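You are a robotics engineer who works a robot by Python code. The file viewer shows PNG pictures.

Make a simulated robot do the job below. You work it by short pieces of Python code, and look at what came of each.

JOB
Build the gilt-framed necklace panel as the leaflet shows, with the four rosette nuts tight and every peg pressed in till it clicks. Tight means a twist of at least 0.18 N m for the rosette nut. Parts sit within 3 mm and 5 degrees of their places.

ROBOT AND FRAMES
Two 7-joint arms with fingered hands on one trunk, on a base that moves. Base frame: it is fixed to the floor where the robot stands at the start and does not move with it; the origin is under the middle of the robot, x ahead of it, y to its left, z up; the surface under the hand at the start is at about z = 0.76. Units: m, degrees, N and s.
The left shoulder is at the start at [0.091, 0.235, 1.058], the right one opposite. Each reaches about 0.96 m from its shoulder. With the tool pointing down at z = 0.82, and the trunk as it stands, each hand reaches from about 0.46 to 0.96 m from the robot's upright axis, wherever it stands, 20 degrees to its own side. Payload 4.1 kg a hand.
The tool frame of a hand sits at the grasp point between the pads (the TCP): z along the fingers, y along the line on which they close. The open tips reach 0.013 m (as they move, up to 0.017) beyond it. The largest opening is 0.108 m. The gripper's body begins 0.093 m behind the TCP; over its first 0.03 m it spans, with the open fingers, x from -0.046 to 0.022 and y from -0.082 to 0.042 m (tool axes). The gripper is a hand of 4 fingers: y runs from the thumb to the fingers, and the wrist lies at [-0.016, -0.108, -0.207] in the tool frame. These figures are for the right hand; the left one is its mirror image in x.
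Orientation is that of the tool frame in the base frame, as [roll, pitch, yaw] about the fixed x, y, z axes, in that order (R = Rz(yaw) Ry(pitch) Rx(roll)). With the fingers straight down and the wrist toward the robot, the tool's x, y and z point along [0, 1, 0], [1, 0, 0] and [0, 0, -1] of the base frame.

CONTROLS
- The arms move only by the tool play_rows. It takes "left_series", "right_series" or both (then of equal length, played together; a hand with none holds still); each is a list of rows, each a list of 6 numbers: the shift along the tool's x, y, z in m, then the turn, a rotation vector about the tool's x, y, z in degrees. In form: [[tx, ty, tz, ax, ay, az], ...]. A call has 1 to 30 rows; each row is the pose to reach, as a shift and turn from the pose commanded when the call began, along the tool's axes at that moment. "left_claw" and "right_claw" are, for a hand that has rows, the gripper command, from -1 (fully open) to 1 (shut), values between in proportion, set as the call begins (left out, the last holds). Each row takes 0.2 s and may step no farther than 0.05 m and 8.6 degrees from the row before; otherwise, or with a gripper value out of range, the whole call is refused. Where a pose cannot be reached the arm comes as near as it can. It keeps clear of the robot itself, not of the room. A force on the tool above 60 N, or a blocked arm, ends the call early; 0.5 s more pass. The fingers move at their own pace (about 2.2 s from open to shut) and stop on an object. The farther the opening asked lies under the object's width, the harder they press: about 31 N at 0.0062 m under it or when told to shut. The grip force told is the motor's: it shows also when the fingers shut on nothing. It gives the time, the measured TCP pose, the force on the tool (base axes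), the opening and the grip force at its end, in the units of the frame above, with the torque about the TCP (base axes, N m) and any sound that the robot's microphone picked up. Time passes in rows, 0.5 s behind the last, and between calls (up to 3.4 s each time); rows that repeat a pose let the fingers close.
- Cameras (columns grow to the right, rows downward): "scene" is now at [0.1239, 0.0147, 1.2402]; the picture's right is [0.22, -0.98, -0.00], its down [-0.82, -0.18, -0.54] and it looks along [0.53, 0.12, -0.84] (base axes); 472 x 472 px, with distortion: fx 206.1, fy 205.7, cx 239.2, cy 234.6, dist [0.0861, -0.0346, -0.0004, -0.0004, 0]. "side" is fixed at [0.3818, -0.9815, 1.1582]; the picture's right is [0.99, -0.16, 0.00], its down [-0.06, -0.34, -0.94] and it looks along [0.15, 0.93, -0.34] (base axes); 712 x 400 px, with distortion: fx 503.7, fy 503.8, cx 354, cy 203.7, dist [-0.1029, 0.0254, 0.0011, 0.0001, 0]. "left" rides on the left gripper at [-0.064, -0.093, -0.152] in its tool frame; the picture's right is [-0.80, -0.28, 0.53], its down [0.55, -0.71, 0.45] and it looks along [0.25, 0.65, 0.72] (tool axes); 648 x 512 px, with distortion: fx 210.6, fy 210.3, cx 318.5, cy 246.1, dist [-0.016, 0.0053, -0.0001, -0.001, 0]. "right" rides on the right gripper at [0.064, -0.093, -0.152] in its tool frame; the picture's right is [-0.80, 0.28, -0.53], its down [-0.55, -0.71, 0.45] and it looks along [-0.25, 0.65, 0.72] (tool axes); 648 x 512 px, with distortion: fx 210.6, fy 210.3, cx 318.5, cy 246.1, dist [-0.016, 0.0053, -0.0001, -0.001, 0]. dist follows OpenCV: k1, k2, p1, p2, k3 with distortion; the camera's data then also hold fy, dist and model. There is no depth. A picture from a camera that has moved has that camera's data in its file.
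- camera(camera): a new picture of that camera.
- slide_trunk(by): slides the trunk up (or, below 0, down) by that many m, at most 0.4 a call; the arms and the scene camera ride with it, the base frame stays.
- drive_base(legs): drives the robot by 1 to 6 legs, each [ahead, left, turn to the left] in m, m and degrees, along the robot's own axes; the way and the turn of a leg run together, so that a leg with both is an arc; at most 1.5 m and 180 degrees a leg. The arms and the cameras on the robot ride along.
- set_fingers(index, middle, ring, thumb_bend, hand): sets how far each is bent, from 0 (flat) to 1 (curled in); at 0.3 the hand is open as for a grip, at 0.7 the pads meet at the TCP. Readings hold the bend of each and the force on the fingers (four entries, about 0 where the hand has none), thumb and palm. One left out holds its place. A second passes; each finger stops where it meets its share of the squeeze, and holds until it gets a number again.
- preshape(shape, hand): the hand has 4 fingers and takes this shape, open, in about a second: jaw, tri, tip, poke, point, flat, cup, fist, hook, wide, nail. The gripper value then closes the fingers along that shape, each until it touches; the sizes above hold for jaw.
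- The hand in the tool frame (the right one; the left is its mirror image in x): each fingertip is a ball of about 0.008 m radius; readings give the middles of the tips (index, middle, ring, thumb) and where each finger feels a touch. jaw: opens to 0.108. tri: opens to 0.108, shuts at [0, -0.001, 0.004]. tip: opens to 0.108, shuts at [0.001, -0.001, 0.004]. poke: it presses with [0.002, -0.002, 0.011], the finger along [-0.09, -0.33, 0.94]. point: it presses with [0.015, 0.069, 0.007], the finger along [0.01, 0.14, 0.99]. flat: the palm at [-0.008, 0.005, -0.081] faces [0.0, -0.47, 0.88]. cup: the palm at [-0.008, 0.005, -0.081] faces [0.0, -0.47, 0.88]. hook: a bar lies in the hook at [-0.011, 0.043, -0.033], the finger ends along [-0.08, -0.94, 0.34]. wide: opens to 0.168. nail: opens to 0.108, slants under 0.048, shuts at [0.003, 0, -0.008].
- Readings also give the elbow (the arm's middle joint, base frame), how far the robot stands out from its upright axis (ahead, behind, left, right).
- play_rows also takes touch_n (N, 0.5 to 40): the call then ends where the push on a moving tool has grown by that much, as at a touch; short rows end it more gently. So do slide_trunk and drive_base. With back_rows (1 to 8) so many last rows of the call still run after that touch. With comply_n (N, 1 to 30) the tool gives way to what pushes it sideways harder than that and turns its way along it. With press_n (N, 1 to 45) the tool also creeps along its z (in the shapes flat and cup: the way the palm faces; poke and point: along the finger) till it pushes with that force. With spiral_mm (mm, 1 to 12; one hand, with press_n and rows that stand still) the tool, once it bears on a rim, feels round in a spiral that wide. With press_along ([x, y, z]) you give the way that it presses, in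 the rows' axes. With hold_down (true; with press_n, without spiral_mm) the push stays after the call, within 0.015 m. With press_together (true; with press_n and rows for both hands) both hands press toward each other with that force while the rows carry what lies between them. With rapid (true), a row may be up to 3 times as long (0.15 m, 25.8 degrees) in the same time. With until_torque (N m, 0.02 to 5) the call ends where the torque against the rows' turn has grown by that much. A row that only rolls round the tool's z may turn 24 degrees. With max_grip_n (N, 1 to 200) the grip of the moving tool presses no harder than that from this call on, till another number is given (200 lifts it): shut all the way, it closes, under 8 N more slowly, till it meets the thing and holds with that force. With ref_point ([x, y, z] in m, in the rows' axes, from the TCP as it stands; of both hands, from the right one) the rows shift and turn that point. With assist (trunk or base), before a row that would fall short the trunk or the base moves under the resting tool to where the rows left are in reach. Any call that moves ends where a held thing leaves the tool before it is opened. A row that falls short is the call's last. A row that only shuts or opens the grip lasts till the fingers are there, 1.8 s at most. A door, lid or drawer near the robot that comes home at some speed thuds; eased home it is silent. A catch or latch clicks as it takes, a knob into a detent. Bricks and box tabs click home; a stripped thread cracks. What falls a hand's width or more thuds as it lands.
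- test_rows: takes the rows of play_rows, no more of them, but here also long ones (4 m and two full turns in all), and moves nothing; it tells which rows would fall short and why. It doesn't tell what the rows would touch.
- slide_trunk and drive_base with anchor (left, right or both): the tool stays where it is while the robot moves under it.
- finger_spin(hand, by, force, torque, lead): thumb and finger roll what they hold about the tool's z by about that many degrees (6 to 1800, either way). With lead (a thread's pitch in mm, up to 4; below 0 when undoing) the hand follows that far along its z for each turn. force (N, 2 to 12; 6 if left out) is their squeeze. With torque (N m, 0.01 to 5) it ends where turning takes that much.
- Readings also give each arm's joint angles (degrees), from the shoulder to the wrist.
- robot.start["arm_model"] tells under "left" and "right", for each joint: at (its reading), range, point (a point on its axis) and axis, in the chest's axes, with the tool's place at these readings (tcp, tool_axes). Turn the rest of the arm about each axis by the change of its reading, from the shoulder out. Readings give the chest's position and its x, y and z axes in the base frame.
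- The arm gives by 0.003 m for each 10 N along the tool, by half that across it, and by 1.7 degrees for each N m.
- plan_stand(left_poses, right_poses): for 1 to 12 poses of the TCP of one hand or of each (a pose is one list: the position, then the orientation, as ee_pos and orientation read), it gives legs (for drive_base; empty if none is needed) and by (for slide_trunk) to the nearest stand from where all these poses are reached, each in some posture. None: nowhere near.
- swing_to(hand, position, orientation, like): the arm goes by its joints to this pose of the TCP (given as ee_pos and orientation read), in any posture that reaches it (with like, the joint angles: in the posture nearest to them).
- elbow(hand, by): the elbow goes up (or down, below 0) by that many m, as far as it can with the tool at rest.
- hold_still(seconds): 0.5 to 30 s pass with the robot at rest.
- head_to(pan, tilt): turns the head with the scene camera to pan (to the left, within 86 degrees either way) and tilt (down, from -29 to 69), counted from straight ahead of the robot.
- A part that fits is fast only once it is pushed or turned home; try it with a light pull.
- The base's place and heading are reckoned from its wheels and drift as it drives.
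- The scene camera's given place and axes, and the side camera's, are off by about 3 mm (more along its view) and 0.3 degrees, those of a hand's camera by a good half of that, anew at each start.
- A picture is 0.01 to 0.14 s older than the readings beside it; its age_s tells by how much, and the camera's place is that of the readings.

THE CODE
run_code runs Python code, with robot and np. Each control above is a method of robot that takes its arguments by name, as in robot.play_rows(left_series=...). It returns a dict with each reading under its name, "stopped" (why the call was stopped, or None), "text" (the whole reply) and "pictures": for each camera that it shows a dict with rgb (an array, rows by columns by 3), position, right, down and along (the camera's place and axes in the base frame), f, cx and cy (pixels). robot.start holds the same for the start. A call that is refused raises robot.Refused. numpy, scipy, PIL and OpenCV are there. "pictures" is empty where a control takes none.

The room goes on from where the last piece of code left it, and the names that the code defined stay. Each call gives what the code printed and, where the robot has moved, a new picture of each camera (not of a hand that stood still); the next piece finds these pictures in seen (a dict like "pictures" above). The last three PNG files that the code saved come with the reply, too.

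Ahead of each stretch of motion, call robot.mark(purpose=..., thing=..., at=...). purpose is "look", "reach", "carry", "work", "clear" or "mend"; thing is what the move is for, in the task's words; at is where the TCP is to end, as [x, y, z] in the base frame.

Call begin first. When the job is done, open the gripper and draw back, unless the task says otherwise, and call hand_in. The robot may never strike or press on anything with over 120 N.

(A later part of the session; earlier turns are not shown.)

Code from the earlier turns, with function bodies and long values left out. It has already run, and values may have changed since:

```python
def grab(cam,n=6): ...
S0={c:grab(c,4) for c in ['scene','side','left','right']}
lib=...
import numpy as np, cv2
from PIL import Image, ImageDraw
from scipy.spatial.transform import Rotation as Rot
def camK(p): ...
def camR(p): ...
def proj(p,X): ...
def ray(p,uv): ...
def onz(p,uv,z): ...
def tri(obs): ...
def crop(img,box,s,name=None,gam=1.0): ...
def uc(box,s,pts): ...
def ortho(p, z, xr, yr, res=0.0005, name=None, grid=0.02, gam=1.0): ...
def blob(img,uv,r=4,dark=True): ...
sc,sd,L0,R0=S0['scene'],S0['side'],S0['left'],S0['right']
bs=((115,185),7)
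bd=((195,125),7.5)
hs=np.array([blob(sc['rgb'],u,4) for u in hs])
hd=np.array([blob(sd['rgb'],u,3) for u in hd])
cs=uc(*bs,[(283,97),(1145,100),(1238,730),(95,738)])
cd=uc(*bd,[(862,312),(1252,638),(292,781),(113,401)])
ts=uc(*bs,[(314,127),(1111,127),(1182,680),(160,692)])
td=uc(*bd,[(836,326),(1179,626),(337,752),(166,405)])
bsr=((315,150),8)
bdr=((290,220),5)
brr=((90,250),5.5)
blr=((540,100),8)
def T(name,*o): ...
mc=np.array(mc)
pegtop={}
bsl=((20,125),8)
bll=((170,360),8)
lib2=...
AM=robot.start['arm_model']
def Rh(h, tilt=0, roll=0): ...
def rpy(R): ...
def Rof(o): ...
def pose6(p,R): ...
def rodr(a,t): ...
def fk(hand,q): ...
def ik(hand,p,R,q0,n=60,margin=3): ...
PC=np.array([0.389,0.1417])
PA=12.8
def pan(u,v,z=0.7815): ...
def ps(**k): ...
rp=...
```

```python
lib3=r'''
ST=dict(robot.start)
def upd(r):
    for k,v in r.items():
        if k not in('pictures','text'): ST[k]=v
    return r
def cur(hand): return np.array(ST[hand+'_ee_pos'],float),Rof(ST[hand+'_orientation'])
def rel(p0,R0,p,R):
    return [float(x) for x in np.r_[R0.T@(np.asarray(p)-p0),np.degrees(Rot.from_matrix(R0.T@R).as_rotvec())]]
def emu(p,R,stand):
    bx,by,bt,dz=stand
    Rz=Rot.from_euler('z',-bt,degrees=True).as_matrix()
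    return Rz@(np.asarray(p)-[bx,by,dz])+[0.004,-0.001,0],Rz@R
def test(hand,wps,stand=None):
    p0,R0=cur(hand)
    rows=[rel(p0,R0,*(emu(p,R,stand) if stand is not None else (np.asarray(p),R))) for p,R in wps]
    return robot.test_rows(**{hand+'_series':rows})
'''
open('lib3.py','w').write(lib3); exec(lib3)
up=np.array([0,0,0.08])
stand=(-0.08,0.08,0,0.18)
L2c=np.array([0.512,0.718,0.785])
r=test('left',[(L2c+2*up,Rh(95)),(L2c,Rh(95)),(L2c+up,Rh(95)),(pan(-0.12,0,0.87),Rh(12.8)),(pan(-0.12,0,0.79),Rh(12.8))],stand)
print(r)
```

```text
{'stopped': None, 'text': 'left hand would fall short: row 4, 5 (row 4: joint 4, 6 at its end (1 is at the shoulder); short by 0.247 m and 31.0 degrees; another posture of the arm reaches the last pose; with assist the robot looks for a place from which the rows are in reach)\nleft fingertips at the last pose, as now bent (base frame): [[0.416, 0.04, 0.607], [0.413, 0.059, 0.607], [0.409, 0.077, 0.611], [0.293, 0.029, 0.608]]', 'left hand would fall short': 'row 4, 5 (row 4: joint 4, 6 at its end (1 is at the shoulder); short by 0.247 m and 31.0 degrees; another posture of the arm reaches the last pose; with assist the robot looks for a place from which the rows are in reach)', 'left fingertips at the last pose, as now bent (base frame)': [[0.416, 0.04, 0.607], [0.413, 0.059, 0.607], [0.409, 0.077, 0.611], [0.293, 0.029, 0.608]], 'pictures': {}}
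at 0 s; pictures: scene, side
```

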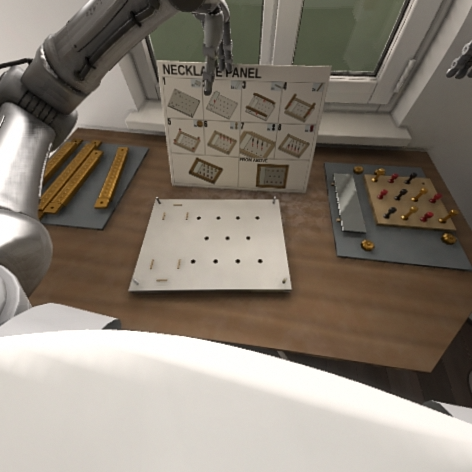

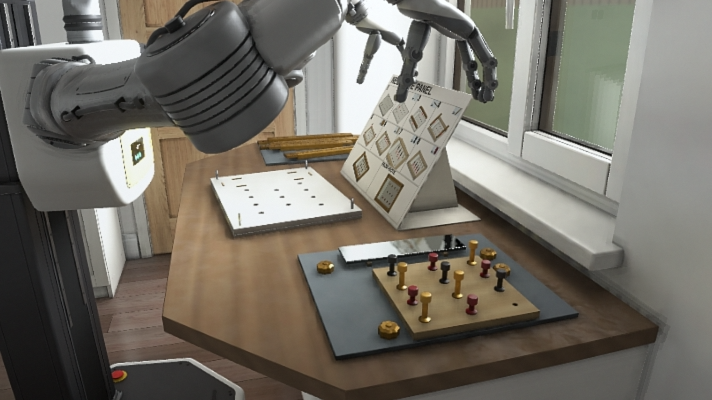

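```python
def selfmotion(hand,p,R,q0):
    # walk the null space both ways, ignoring limits
    def ikf(q):
        q=q.copy()
        for it in range(40):
            pp,RR,pts,axs=fk(hand,q)
            e=np.r_[p-pp,0.3*Rot.from_matrix(R@RR.T).as_rotvec()]
            J=np.r_[np.cross(axs,pp-pts).T,0.3*axs.T]
            if np.linalg.norm(e)<5e-4: return q,J,pts
            dq=np.degrees(J.T@np.linalg.solve(J@J.T+1e-4*np.eye(6),e)); q+=dq*min(1,20/np.abs(dq).max())
        return None,None,None
    q,J,pts=ikf(np.array(q0,float))
    if q is None: return []
    out=[(q,pts)]
    for sg in (1,-1):
        qq,JJ=q,J; prev=None
        for k in range(14):
            n=np.linalg.svd(JJ)[2][-1]
            if prev is None: n=n*sg*np.sign(n[2])
            elif n@prev<0: n=-n
            prev=n
            qq,JJ,pts=ikf(qq+n*12)
            if qq is None: break
            out.append((qq,pts))
    return out
CH=np.array([0.004,-0.001,1.0427])
def best(hand,p,R,stand,q0=None):
    pe,Re=emu(p,R,stand); rg=np.array(AM[hand]['range'])
    sols=selfmotion(hand,pe-CH,Re,AM[hand]['at'] if q0 is None else q0)
    b=(-99,None,None)
    for q,pts in sols:
        q=q.copy(); q[6]=(q[6]+180)%360-180
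        m=np.minimum(q-rg[:,0],rg[:,1]-q).min()
        ez=pts[3][2]+CH[2]+stand[3]
        if ez<0.93: continue
        if m>b[0]: b=(m,q,ez)
    return b
S2c=np.array([0.505,0.603,0.785]); S1c=np.array([0.545,0.515,0.785])
tasksL={'L2+':(L2c,95),'L2-':(L2c,-85),'S2-':(S2c,-85),'S1-':(S1c,-76),'far':(pan(.12,0,.79),12.8),'near':(pan(-.12,0,.79),12.8),'nearUp':(pan(-.12,0,.86),12.8),'lft-':(pan(0,.165,.79),-77),'rgt-':(pan(0,-.165,.79),-77),'lft+':(pan(0,.165,.79),103),'rgt+':(pan(0,-.165,.79),103)}
tasksR={'mir':([0.598,-0.199,0.79],96),'mir-':([0.598,-0.199,0.79],-84),'mirP':(pan(0,.113,.79),103),'nut2':([0.742,-0.238,0.785],0),'k0':([0.704,-0.367,0.81],0),'nFL':(pan(.12,.165,.81),50),'nNL':(pan(-.12,.165,.81),70),'nNR':(pan(-.12,-.165,.81),50),'pegN':(pan(-.066,-.12,.82),30)}
for stand in [(-0.08,0.08,0,0.18),(-0.1,0.1,0,0.1),(-0.15,0.2,13,0.2),(-0.12,0.3,0,0.2),(0,0,0,0.2),(-0.08,0.0,0,0.2)]:
    print(stand)
    for hand,tk in(('left',tasksL),('right',tasksR)):
        for n,(p,h) in tk.items():
            m,q,ez=best(hand,p,Rh(h),stand)
            print('  ',n,round(m),None if q is None else (np.round(q).astype(int).tolist(),round(ez,2)))
```

```text
(-0.08, 0.08, 0, 0.18)
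   L2+ 39 ([50, 69, -83, 79, 53, -76, 131], np.float64(1.16))
   L2- -99 None
   S2- 40 ([44, 64, -54, 57, 122, -75, -97], np.float64(1.13))
   S1- 51 ([43, 61, -51, 70, 113, -63, -75], np.float64(1.11))
   far 33 ([63, 39, -97, 111, 24, -80, 116], np.float64(1.11))
   near 7 ([72, 21, -123, 137, 25, -105, 158], np.float64(1.11))
   nearUp -1 ([130, -10, -145, 145, 32, -58, -151], np.float64(1.39))
   lft- 22 ([72, 71, -125, 121, 11, -3, 44], np.float64(1.24))
   rgt- 40 ([37, 17, -58, 104, 44, -67, -3], np.float64(0.94))
   lft+ 19 ([88, 38, -123, 125, 81, -80, -152], np.float64(1.25))
   rgt+ 6 ([79, -3, -94, 70, 89, -106, -166], np.float64(1.13))
   mir 40 ([66, 45, -104, 42, -24, 64, 66], np.float64(1.14))
   mir- 37 ([81, 35, -110, 60, -103, 78, -47], np.float64(1.21))
   mirP 39 ([78, 16, -103, 78, -65, 26, 133], np.float64(1.15))
   nut2 6 ([80, 37, -141, 44, -14, 9, 164], np.float64(1.19))
   k0 20 ([74, 53, -126, 48, -21, 13, 152], np.float64(1.2))
   nFL 28 ([76, 5, -83, 66, -124, 44, -143], np.float64(1.13))
   nNL 22 ([78, 9, -94, 108, -142, 53, -119], np.float64(1.14))
   nNR 15 ([36, 61, -62, 129, -138, 51, -151], np.float64(1.08))
   pegN 14 ([41, 47, -61, 128, -150, 73, -127], np.float64(1.04))
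(-0.1, 0.1, 0, 0.1)
   L2+ 38 ([68, 73, -99, 86, 64, -77, 134], np.float64(1.15))
   L2- -99 None
   S2- 38 ([52, 70, -60, 65, 126, -74, -90], np.float64(1.1))
   S1- 47 ([47, 64, -48, 76, 111, -68, -66], np.float64(1.06))
   far 29 ([72, 40, -94, 115, 34, -84, 114], np.float64(1.08))
   near 2 ([133, -9, -144, 142, 35, -53, -154], np.float64(1.33))
   nearUp -4 ([143, 0, -140, 148, 39, -48, -161], np.float64(1.4))
   lft- 14 ([90, 72, -132, 130, 35, -6, 31], np.float64(1.23))
   rgt- 37 ([54, 23, -65, 107, 54, -63, 10], np.float64(0.95))
   lft+ 16 ([97, 41, -118, 128, 92, -83, -156], np.float64(1.23))
   rgt+ 4 ([91, -3, -94, 69, 100, -106, -168], np.float64(1.12))
   mir 40 ([72, 49, -103, 42, -25, 70, 69], np.float64(1.1))
   mir- 34 ([88, 41, -110, 63, -100, 81, -53], np.float64(1.18))
   mirP 40 ([86, 23, -103, 85, -58, 28, 132], np.float64(1.14))
   nut2 4 ([87, 41, -143, 45, -13, 16, 163], np.float64(1.16))
   k0 19 ([81, 56, -128, 46, -22, 21, 153], np.float64(1.16))
   nFL 34 ([96, 11, -100, 71, -103, 34, -137], np.float64(1.18))
   nNL 30 ([91, 16, -92, 114, -132, 50, -116], np.float64(1.16))
   nNR 12 ([41, 68, -55, 132, -124, 54, -156], np.float64(1.05))
   pegN 13 ([36, 46, -40, 131, -139, 83, -140], np.float64(0.94))
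(-0.15, 0.2, 13, 0.2)
   L2+ 41 ([72, 32, -106, 54, 69, -74, 131], np.float64(1.16))
   L2- -99 None
   S2- -99 None
   S1- 26 ([64, 19, -49, 28, 98, -71, -83], np.float64(1.11))
   far 25 ([73, 2, -100, 71, 37, -67, 106], np.float64(1.12))
   near 22 ([76, -1, -111, 106, 34, -92, 138], np.float64(1.12))
   nearUp 23 ([90, 0, -109, 115, 45, -90, 144], np.float64(1.22))
   lft- 39 ([31, 22, -46, 105, 57, -74, -30], np.float64(0.95))
   rgt- 12 ([77, -11, -93, 55, 87, -32, -11], np.float64(1.13))
   lft+ 2 ([87, 7, -110, 89, 91, -90, -170], np.float64(1.2))
   rgt+ -99 None
   mir -99 None
   mir- 46 ([68, 56, -101, 51, -107, 69, -62], np.float64(1.2))
   mirP 52 ([63, 47, -95, 88, -65, 29, 119], np.float64(1.15))
   nut2 -99 None
   k0 -99 None
   nFL 41 ([78, 35, -99, 81, -122, 30, -131], np.float64(1.21))
   nNL 21 ([46, 43, -72, 121, -143, 56, -147], np.float64(1.06))
   nNR 28 ([-16, 38, 11, 115, -118, 71, 144], np.float64(0.95))
   pegN 22 ([8, 69, -29, 122, -138, 51, -147], np.float64(1.1))
(-0.12, 0.3, 0, 0.2)
   L2+ 22 ([58, 52, -87, 86, 55, -91, 150], np.float64(1.14))
   L2- 46 ([46, 56, -53, 62, 114, -69, -86], np.float64(1.12))
   S2- 56 ([47, 55, -59, 80, 108, -57, -68], np.float64(1.12))
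   S1- 64 ([53, 48, -66, 80, 100, -47, -49], np.float64(1.11))
   far 29 ([72, 6, -98, 77, 36, -77, 116], np.float64(1.11))
   near 18 ([76, -5, -109, 102, 42, -97, 147], np.float64(1.12))
   nearUp 19 ([90, -4, -106, 110, 54, -95, 153], np.float64(1.21))
   lft- 32 ([73, 41, -115, 112, 20, -20, 56], np.float64(1.18))
   rgt- 16 ([74, -7, -94, 60, 70, -32, 13], np.float64(1.12))
   lft+ 16 ([79, 11, -102, 95, 90, -97, -156], np.float64(1.17))
   rgt+ -99 None
   mir -99 None
   mir- 37 ([64, 46, -83, 39, -121, 70, -78], np.float64(1.16))
   mirP 57 ([55, 43, -81, 87, -75, 45, 114], np.float64(1.1))
   nut2 -99 None
   k0 -99 None
   nFL 36 ([84, 31, -108, 84, -118, 22, -136], np.float64(1.24))
   nNL 20 ([56, 47, -85, 124, -139, 45, -150], np.float64(1.12))
   nNR 38 ([-8, 42, 6, 106, -110, 73, 132], np.float64(0.96))
   pegN 28 ([47, 80, -77, 116, -134, 29, -140], np.float64(1.22))
(0, 0, 0, 0.2)
   L2+ 45 ([33, 76, -68, 81, 47, -70, 126], np.float64(1.16))
   L2- -99 None
   S2- 37 ([34, 69, -47, 55, 123, -78, -107], np.float64(1.14))
   S1- 48 ([30, 69, -43, 73, 116, -65, -84], np.float64(1.13))
   far 24 ([17, 34, -54, 120, -2, -90, 76], np.float64(0.94))
   near 11 ([-45, -10, -44, 133, -46, -66, 27], np.float64(0.95))
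   nearUp 2 ([-47, -18, -49, 142, -50, -74, 14], np.float64(0.97))
   lft- 20 ([59, 84, -122, 124, 8, 0, 32], np.float64(1.25))
   rgt- 27 ([73, 38, -117, 117, 11, -27, 65], np.float64(1.17))
   lft+ 7 ([87, 44, -139, 137, 65, -73, -142], np.float64(1.27))
   rgt+ 22 ([88, 6, -110, 99, 99, -86, -150], np.float64(1.21))
   mir 61 ([55, 50, -80, 66, -54, 54, 88], np.float64(1.12))
   mir- 32 ([81, 32, -109, 74, -105, 83, -30], np.float64(1.21))
   mirP 24 ([48, 2, -67, 77, -116, 58, 148], np.float64(0.99))
   nut2 44 ([71, 45, -97, 64, -120, 32, -121], np.float64(1.19))
   k0 39 ([71, 61, -102, 71, -110, 23, -133], np.float64(1.23))
   nFL 16 ([72, -7, -80, 62, -136, 51, -135], np.float64(1.11))
   nNL 16 ([69, -6, -90, 99, -148, 64, -121], np.float64(1.09))
   nNR 8 ([13, 39, -48, 136, -154, 74, -161], np.float64(0.95))
   pegN 8 ([95, 13, -119, 129, -156, 73, -50], np.float64(1.27))
(-0.08, 0.0, 0, 0.2)
   L2+ 50 ([48, 66, -84, 62, 57, -65, 121], np.float64(1.16))
   L2- -99 None
   S2- -99 None
   S1- 42 ([45, 57, -49, 47, 116, -73, -92], np.float64(1.12))
   far 34 ([38, 43, -70, 110, 12, -81, 92], np.float64(1.03))
   near 9 ([18, 36, -82, 134, -15, -106, 97], np.float64(0.94))
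   nearUp -3 ([38, 39, -94, 147, 0, -118, 114], np.float64(1.0))
   lft- 23 ([-1, 40, -7, 121, 70, -84, -49], np.float64(0.95))
   rgt- 36 ([70, 38, -107, 108, 37, -24, 37], np.float64(1.16))
   lft+ 15 ([86, 46, -131, 126, 72, -76, -157], np.float64(1.27))
   rgt+ 9 ([78, 8, -99, 85, 88, -101, -163], np.float64(1.15))
   mir 43 ([67, 40, -104, 45, -24, 57, 71], np.float64(1.15))
   mir- 35 ([81, 25, -110, 53, -101, 80, -45], np.float64(1.2))
   mirP 27 ([71, 4, -93, 62, -74, 36, 134], np.float64(1.11))
   nut2 16 ([69, 33, -93, 35, -92, 28, -156], np.float64(1.15))
   k0 9 ([80, 46, -138, 55, -19, 5, 162], np.float64(1.24))
   nFL 13 ([77, -10, -83, 43, -118, 40, -152], np.float64(1.13))
   nNL 22 ([69, -1, -86, 92, -141, 56, -133], np.float64(1.09))
   nNR 18 ([37, 46, -63, 125, -146, 61, -147], np.float64(1.04))
   pegN 12 ([79, 32, -101, 120, -152, 65, -84], np.float64(1.2))
at 0 s; pictures: none, as the robot has not moved
```

```python
L1c=np.array([0.518,0.645,0.785])
def short(r):
    return {k:v for k,v in r.items() if k not in('text','pictures','stopped') and 'fingertips' not in k} or r['text'][:80]
for stand in [(-0.12,0.3,0,0.2),(-0.14,0.25,0,0.2),(-0.16,0.25,0,0.15),(-0.15,0.22,8,0.2),(-0.16,0.28,5,0.15),(-0.18,0.28,0,0.15)]:
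    w=[(L2c+2*up,Rh(95)),(L2c,Rh(95)),(L2c+up,Rh(95)),(pan(0.10,0,0.87),Rh(12.8)),(pan(0.12,0,0.79),Rh(12.8)),(pan(0.10,0,0.87),Rh(12.8)),
       (L1c+up,Rh(95)),(L1c,Rh(95)),(L1c+up,Rh(95)),(pan(-0.12,0,0.85),Rh(12.8)),(pan(-0.12,0,0.79),Rh(12.8)),(pan(-0.12,0,0.86),Rh(12.8))]
    w2=[(pan(-0.12,0,0.86),Rh(12.8)),(S1c+up,Rh(-76)),(S1c,Rh(-76)),(S1c+up,Rh(-76)),(pan(-0.03,.165,0.88),Rh(-77)),(pan(0,-.165,0.87),Rh(-77)),(pan(0,-.165,0.79),Rh(-77)),(pan(0,-.165,0.87),Rh(-77)),(S2c+up,Rh(-85)),(S2c,Rh(-85)),(S2c+up,Rh(-85)),(pan(0,.165,0.79),Rh(-77))]
    print(stand, short(test('left',w,stand)), short(test('left',w2,stand)))
```

```text
(-0.12, 0.3, 0, 0.2) {'every row is in reach': ''} {'every row is in reach': ''}
(-0.14, 0.25, 0, 0.2) {'every row is in reach': ''} {'every row is in reach': ''}
(-0.16, 0.25, 0, 0.15) {'every row is in reach': ''} {'every row is in reach': ''}
(-0.15, 0.22, 8, 0.2) {'every row is in reach': ''} {'every row is in reach': ''}
(-0.16, 0.28, 5, 0.15) {'every row is in reach': ''} {'every row is in reach': ''}
(-0.18, 0.28, 0, 0.15) {'every row is in reach': ''} {'every row is in reach': ''}
at 0 s; pictures: scene, side
```

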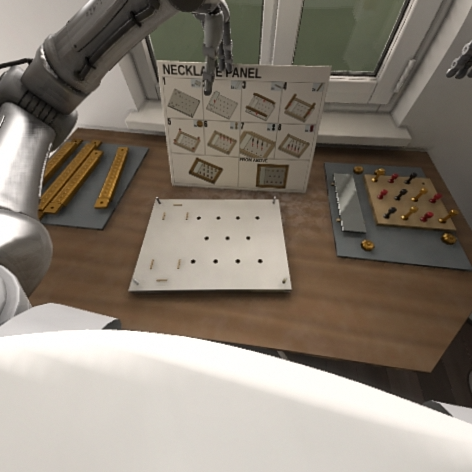

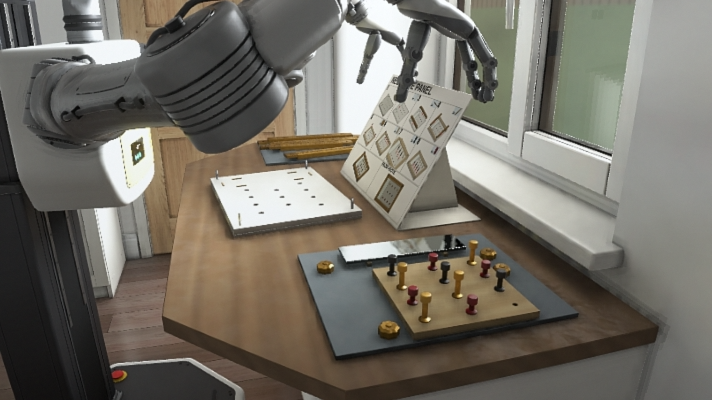

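```python
lib4=r'''
from scipy.ndimage import uniform_filter1d
def htr(R):
    y=R[:,1]; h=np.degrees(np.arctan2(y[1],y[0]))
    for i in range(6):
        rv=np.degrees(Rot.from_matrix(Rh(h).T@R).as_rotvec()); h-=rv[2]
    return h,rv[0],rv[1]
def cur6(hand):
    p,R=cur(hand); return np.r_[p,htr(R)]
def W(p,h,tilt=0,roll=0): return np.array([p[0],p[1],p[2],h,tilt,roll],float)
def mkpath(w0,wps,v=0.045,w=8.0,rnd=0.03,n=None,ease=True):
    pts=np.array([w0]+list(wps),float)
    for i in range(1,len(pts)):
        pts[i,3]=pts[i-1,3]+(pts[i,3]-pts[i-1,3]+180)%360-180
    def dist(a): return np.maximum(np.linalg.norm(a[:,:3],axis=1)/v,np.linalg.norm(a[:,3:],axis=1)/w)
    s=np.r_[0,np.cumsum(dist(np.diff(pts,axis=0))+1e-9)]
    N=600; ss=np.linspace(0,s[-1],N)
    D=np.stack([np.interp(ss,s,pts[:,k]) for k in range(6)],1)
    k=int(min(N//3,rnd/v/s[-1]*N))
    if k>1 and len(pts)>2:
        E=np.r_[2*D[0]-D[k:0:-1],D,2*D[-1]-D[-2:-k-2:-1]]
        D=uniform_filter1d(E,2*k+1,axis=0)[k:-k]
    s2=np.r_[0,np.cumsum(dist(np.diff(D,axis=0))+1e-12)]
    if n is None: n=max(1,int(np.ceil(s2[-1]+(1.3 if ease and s2[-1]>0.6 else 0))))
    sp=np.ones(n)
    if ease and n>=3: sp[0]=0.55; sp[-1]=0.35; sp[-2]=0.8
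    t=np.cumsum(sp)/sp.sum()*s2[-1]
    return np.stack([np.interp(t,s2,D[:,k]) for k in range(6)],1)
def torows(hand,path):
    p0,R0=cur(hand)
    return [rel(p0,R0,w[:3],Rh(*w[3:])) for w in path]
def show(r,hand):
    d=r
    print('t=%.1f'%d['time_s'],hand,'pose',np.round(cur6(hand),4),'F',d[hand+'_contact_force'],'T',d[hand+'_wrist_torque'],'w',d[hand+'_width'],'grip',d[hand+'_finger_force'],'stopped:',d['stopped'])
    ex={k:v for k,v in d.items() if k not in robot.start and k!='pictures'}
    if ex: print('   ',ex)
PIC={}
def play(hand,rows,claw=None,quiet=False,**kw):
    a={hand+'_series':[[float(x) for x in r] for r in rows]}
    if claw is not None: a[hand+'_claw']=float(claw)
    r=upd(robot.play_rows(**a,**kw)); PIC.update(r['pictures'])
    if not quiet: show(r,hand)
    return r
def go(hand,wps,claw=None,v=0.045,w=8.0,rnd=0.03,n=None,ease=True,check=True,**kw):
    path=mkpath(cur6(hand),wps,v,w,rnd,n,ease)
    r=None
    for i in range(0,len(path),30):
        rows=torows(hand,path[i:i+30])
        if check:
            t=robot.test_rows(**{hand+'_series':rows})
            if 'every row is in reach' not in t['text']: raise RuntimeError(t['text'])
        r=play(hand,rows,claw,**kw); claw=None
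        if r['stopped']: break
    return r
def go2(wl,wr,lclaw=None,rclaw=None,v=0.045,w=8.0,rnd=0.03,**kw):
    n=max(len(mkpath(cur6('left'),wl,v,w,rnd)),len(mkpath(cur6('right'),wr,v,w,rnd)))
    a=dict(left_series=torows('left',mkpath(cur6('left'),wl,v,w,rnd,n)),right_series=torows('right',mkpath(cur6('right'),wr,v,w,rnd,n)))
    t=robot.test_rows(**a)
    if 'every row is in reach' not in t['text']: raise RuntimeError(t['text'])
    if lclaw is not None: a['left_claw']=float(lclaw)
    if rclaw is not None: a['right_claw']=float(rclaw)
    r=upd(robot.play_rows(**a,**kw)); PIC.update(r['pictures']); show(r,'left'); show(r,'right'); return r
def claw(wd): return float(np.clip(1-wd/0.054,-1,1))
def mark(purpose,thing,at): robot.mark(purpose=purpose,thing=thing,at=[float(x) for x in at[:3]])
def tips(hand):
    p,R=cur(hand); return p+np.array(ST[hand+'_fingertips'])@R.T
def grab(cam,n=3):
    ims=[]
    for i in range(n):
        r=robot.camera(camera=cam); p=r['pictures'][cam]; ims.append(p['rgb'].astype(np.float32))
    p=dict(p); p['rgb']=np.clip(np.mean(ims,0)+0.5,0,255).astype(np.uint8)
    if cam in('left','right'): p['tcp'],p['Rt']=cur(cam)
    p['cam']=cam
    return p
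'''
open('lib4.py','w').write(lib4); exec(lib4)
MC=mc.mean(0); MH=95.8
hov=MC+[0,0,0.05]
mark('reach','mirror',hov)
r=upd(robot.slide_trunk(by=0.17,anchor='right')); show(r,'right'); show(r,'left')
r=upd(robot.preshape(shape='tri',hand='right')); print(r['right_fingertips'])
r=go('right',[W(hov+[0,-0.01,0.05],MH-10),W(hov,MH)],claw=claw(0.076))
print(r['text'])
```

```text
t=3.2 right pose [ 0.6234 -0.2832  1.0597  0.      0.1     0.    ] F [0.2, -0.3, 0.7] T [0.0, -0.01, 0.0] w 0.1076 grip 0.0 stopped: None
t=3.2 left pose [ 0.6506  0.1771  1.1984 -0.0001  0.1    -0.1   ] F [1.4, -0.3, -0.1] T [-0.01, 0.06, 0.0] w 0.1076 grip 0.0 stopped: None
[[0.0101, 0.0613, 0.0035], [-0.0096, 0.0623, 0.0035], [-0.0277, -0.0079, -0.0572], [-0.0071, -0.0607, 0.0025]]
Traceback (most recent call last):
  File "code10", line 83, in <module>
    r=go('right',[W(hov+[0,-0.01,0.05],MH-10),W(hov,MH)],claw=claw(0.076))
RuntimeError: right hand would fall short: row 5, 6, 7, 8, 9, 10, 11, 12, 13, 14 (row 5: joint 7 at its end (1 is at the shoulder); short by 0.003 m and 1.0 degrees; another posture of the arm reaches the last pose; with assist the robot looks for a place from which the rows are in reach)
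right fingertips at the last pose, as now bent (base frame): [[0.581, -0.139, 0.831], [0.601, -0.136, 0.831], [0.625, -0.204, 0.892], [0.61, -0.258, 0.833]]
at 4 s; pictures: scene, left, side
```

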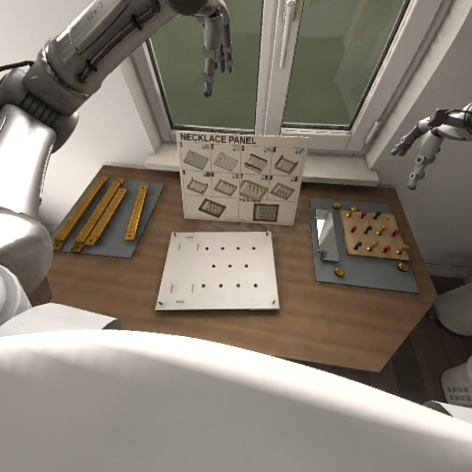

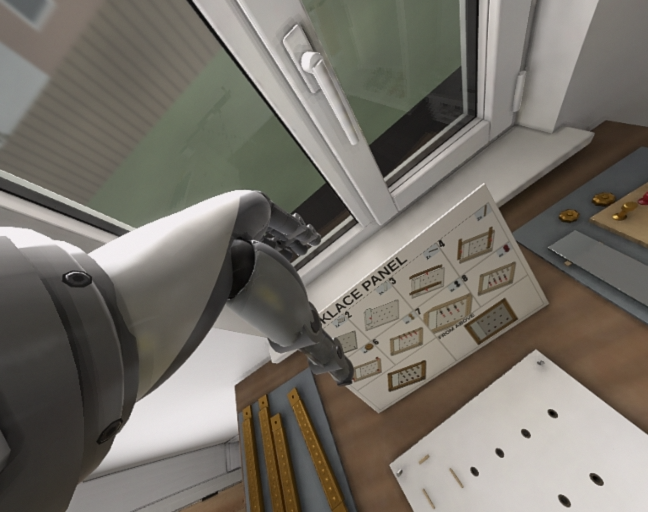

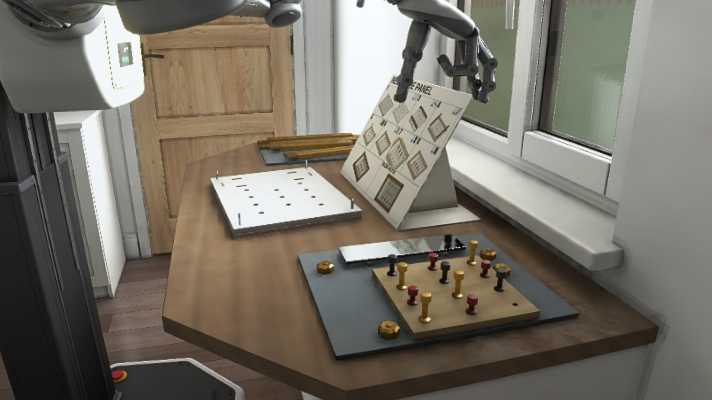

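```python
S1={c:grab(c,3) for c in ['scene','left','right']}
print(ST['right_joint angles'],ST['chest position'],ST['robot x, y, heading'])
print(short(test('right',[(hov,Rh(-84.2)),(MC,Rh(-84.2)),(MC+[-0.05,0,0.1],Rh(-84.2))])))
sB=(-0.15,0.26,0,0.0)
print(short(test('right',[(hov+[-0.15,0.26,0.05],Rh(-84.2)),(pan(0,.113,.85),Rh(-77.2)),(pan(0,.113,.79),Rh(-77.2))],sB)))
print(best('right',pan(0,.113,.79),Rh(-77.2),(-0.15,0.26,0,0.17),q0=[81,32,-109,74,-105,83,-30]))
print(best('right',MC,Rh(-84.2),(0,0,0,0.17)))
```

```text
[57.8, 71.3, -39.4, 106.8, -115.4, 78.6, -134.6] [0.0049, 0.0, 1.2151] [0.0041, -0.0017, 0.1]
{'every row is in reach': ''}
{'every row is in reach': ''}
(np.float64(29.56860515546633), array([  94.6321,    8.4107, -117.4314,   76.3754,  -88.2474,   81.9164,  -17.3822]), np.float64(1.227047843094057))
(np.float64(30.75596099218906), array([  87.2195,   31.3288, -116.244 ,   76.8196,  -98.4122,   79.4756,  -29.0023]), np.float64(1.2235835138855433))
at 4 s; pictures: scene, side
```

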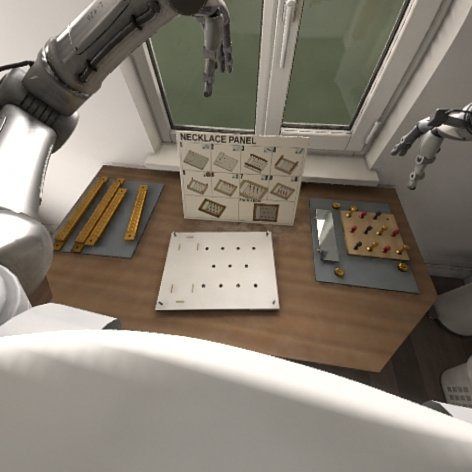

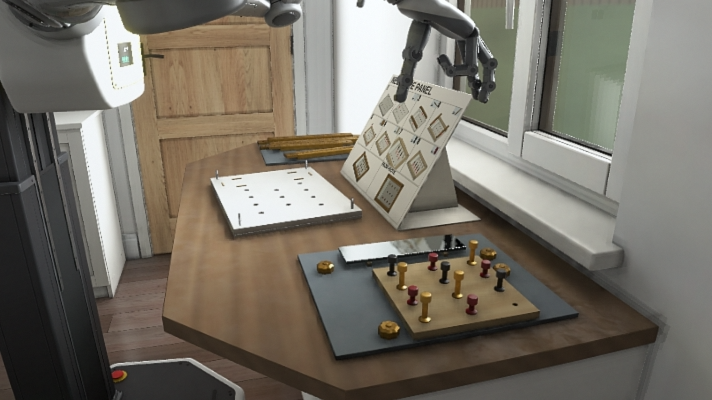

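```python
MH=-84.2
hov=MC+[0,0,0.045]
mark('reach','mirror',hov)
r=go('right',[W(hov+[-0.005,0,0.06],MH+5),W(hov,MH)],claw=claw(0.074))
print(r['right_fingertips'],r['right_joint angles'],r['chest position'])
R1=grab('right'); sd1=grab('side'); sc1=grab('scene')
crop(R1['rgb'],(0,0,648,512),2,'a.png')
crop(sd1['rgb'],(290,130,590,330),4.5,'b.png')
```

```text
t=7.2 right pose [  0.5985  -0.1981   0.829  -84.1     -0.2     -0.    ] F [0.1, 0.8, -0.1] T [0.01, -0.04, 0.0] w 0.0743 grip 0.0 stopped: None
    {"right joints allow a turn about the tool's z of": [230.0, -130.0]}
[[0.0094, 0.0441, 0.0058], [-0.0099, 0.0439, 0.004], [-0.0264, -0.0085, -0.0604], [-0.0052, -0.0457, 0.0038]] [73.2, 39.3, -84.3, 85.0, -118.3, 103.6, -34.2] [0.005, 0.0006, 1.2126]
at 7 s; pictures: scene, right, side, a.png, b.png
```

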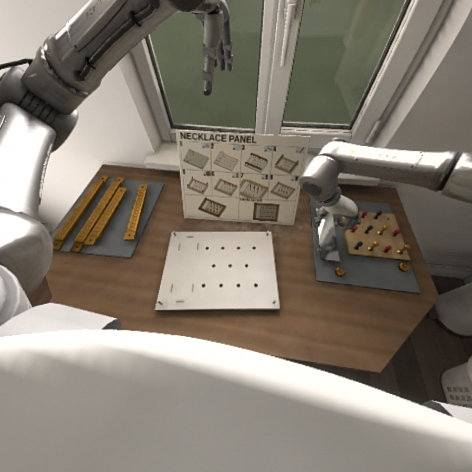

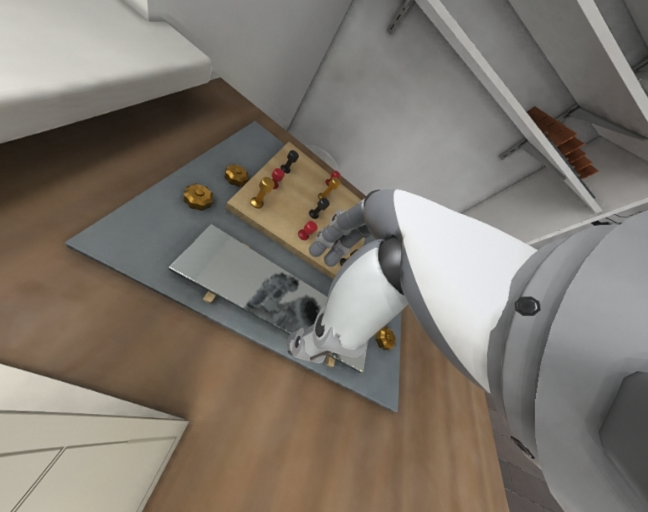

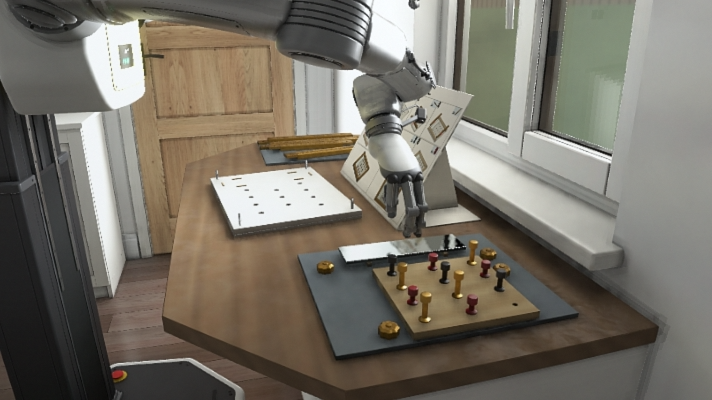

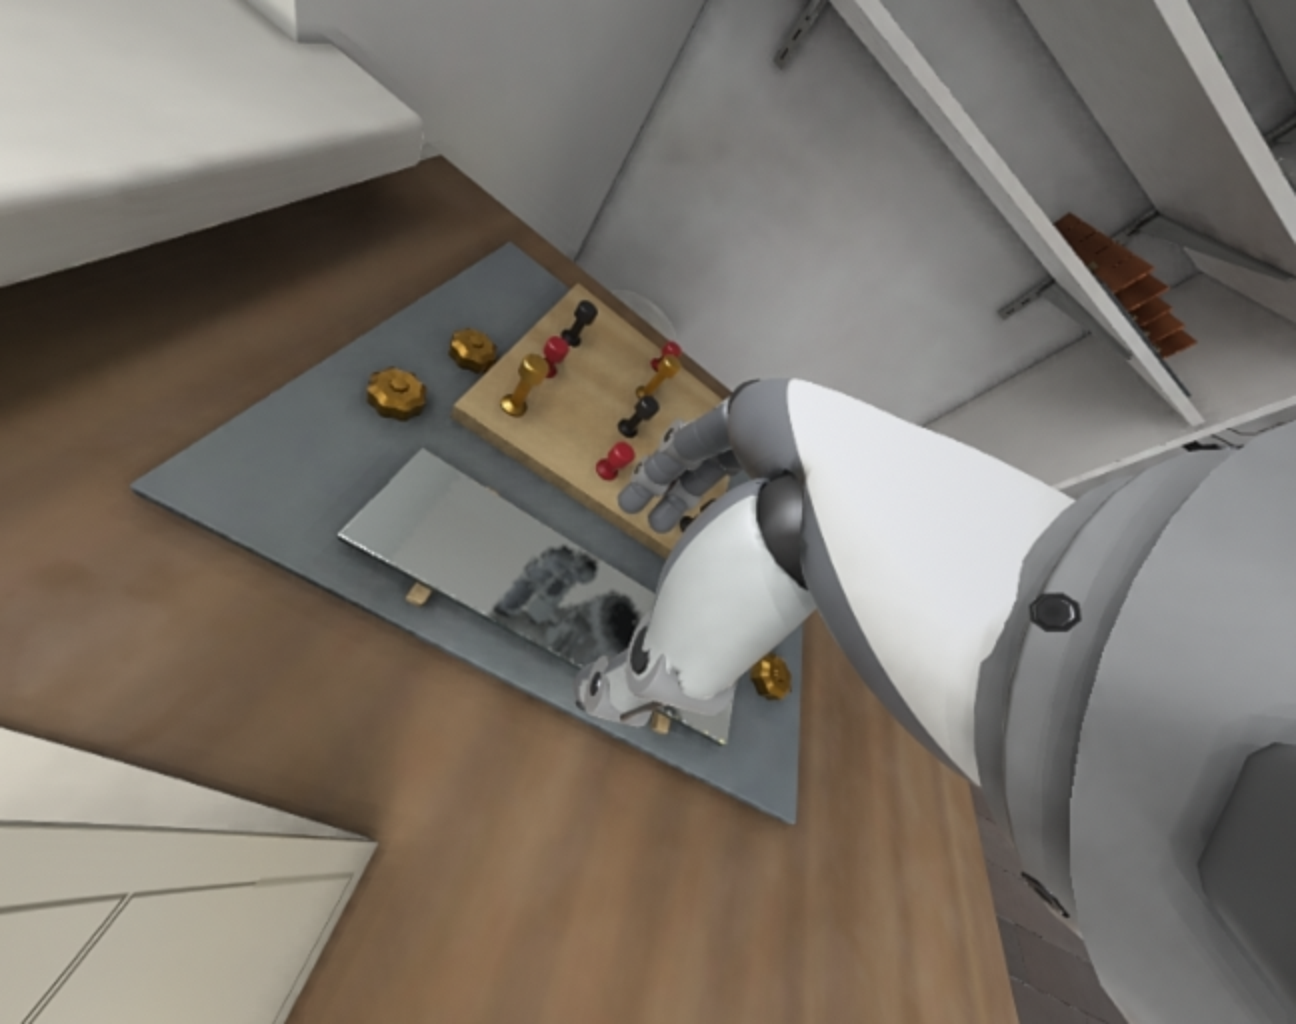

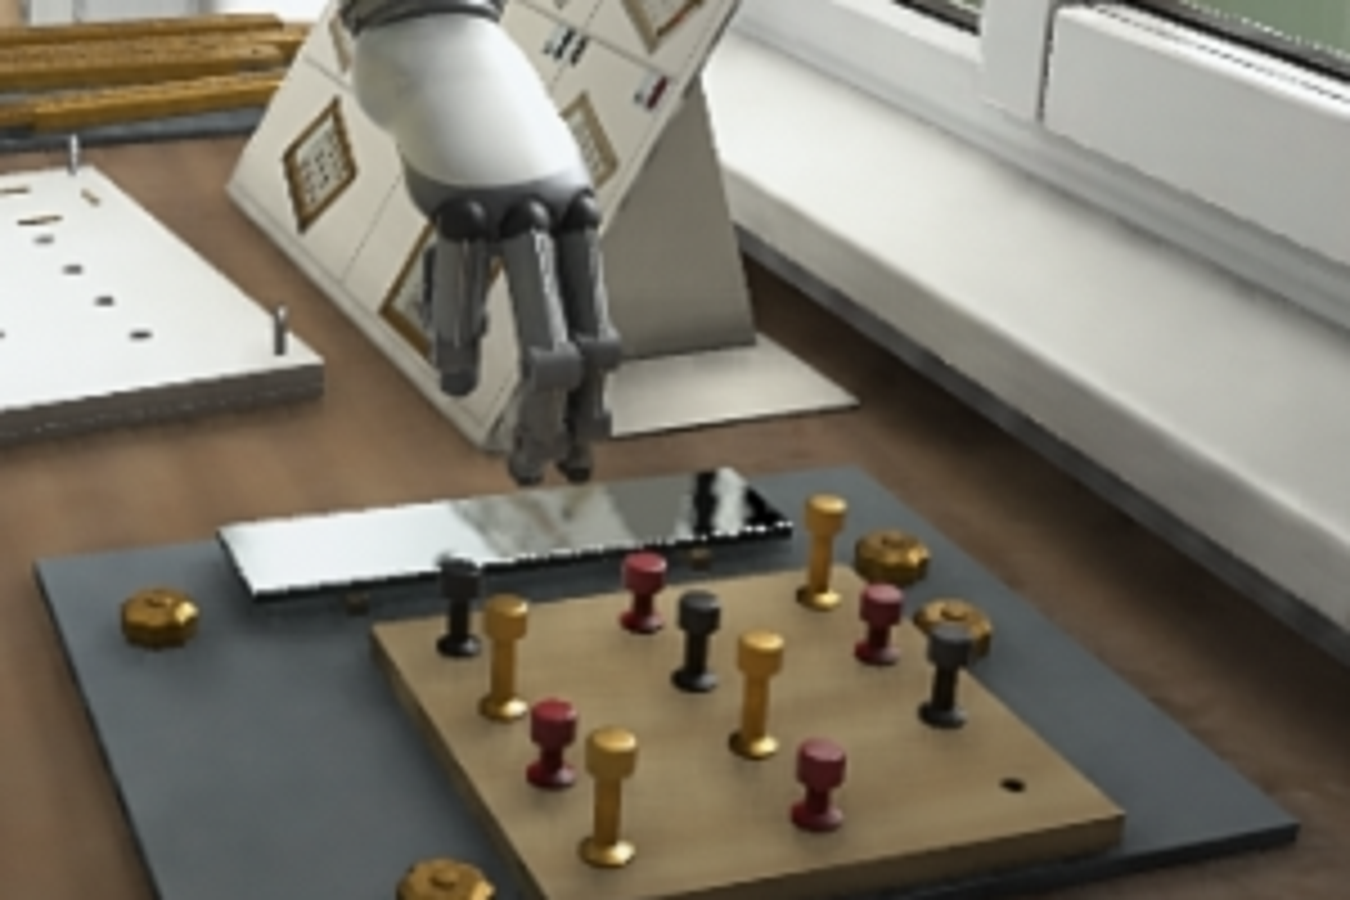

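```python
crop(R1['rgb'],(160,135,350,310),7,'a.png')
crop(R1['rgb'],(270,300,420,420),9,'b.png')
crop(S1['left']['rgb'],(380,140,648,512),3.6,'c.png')
```

```text
at 7 s; pictures: a.png, b.png, c.png
```

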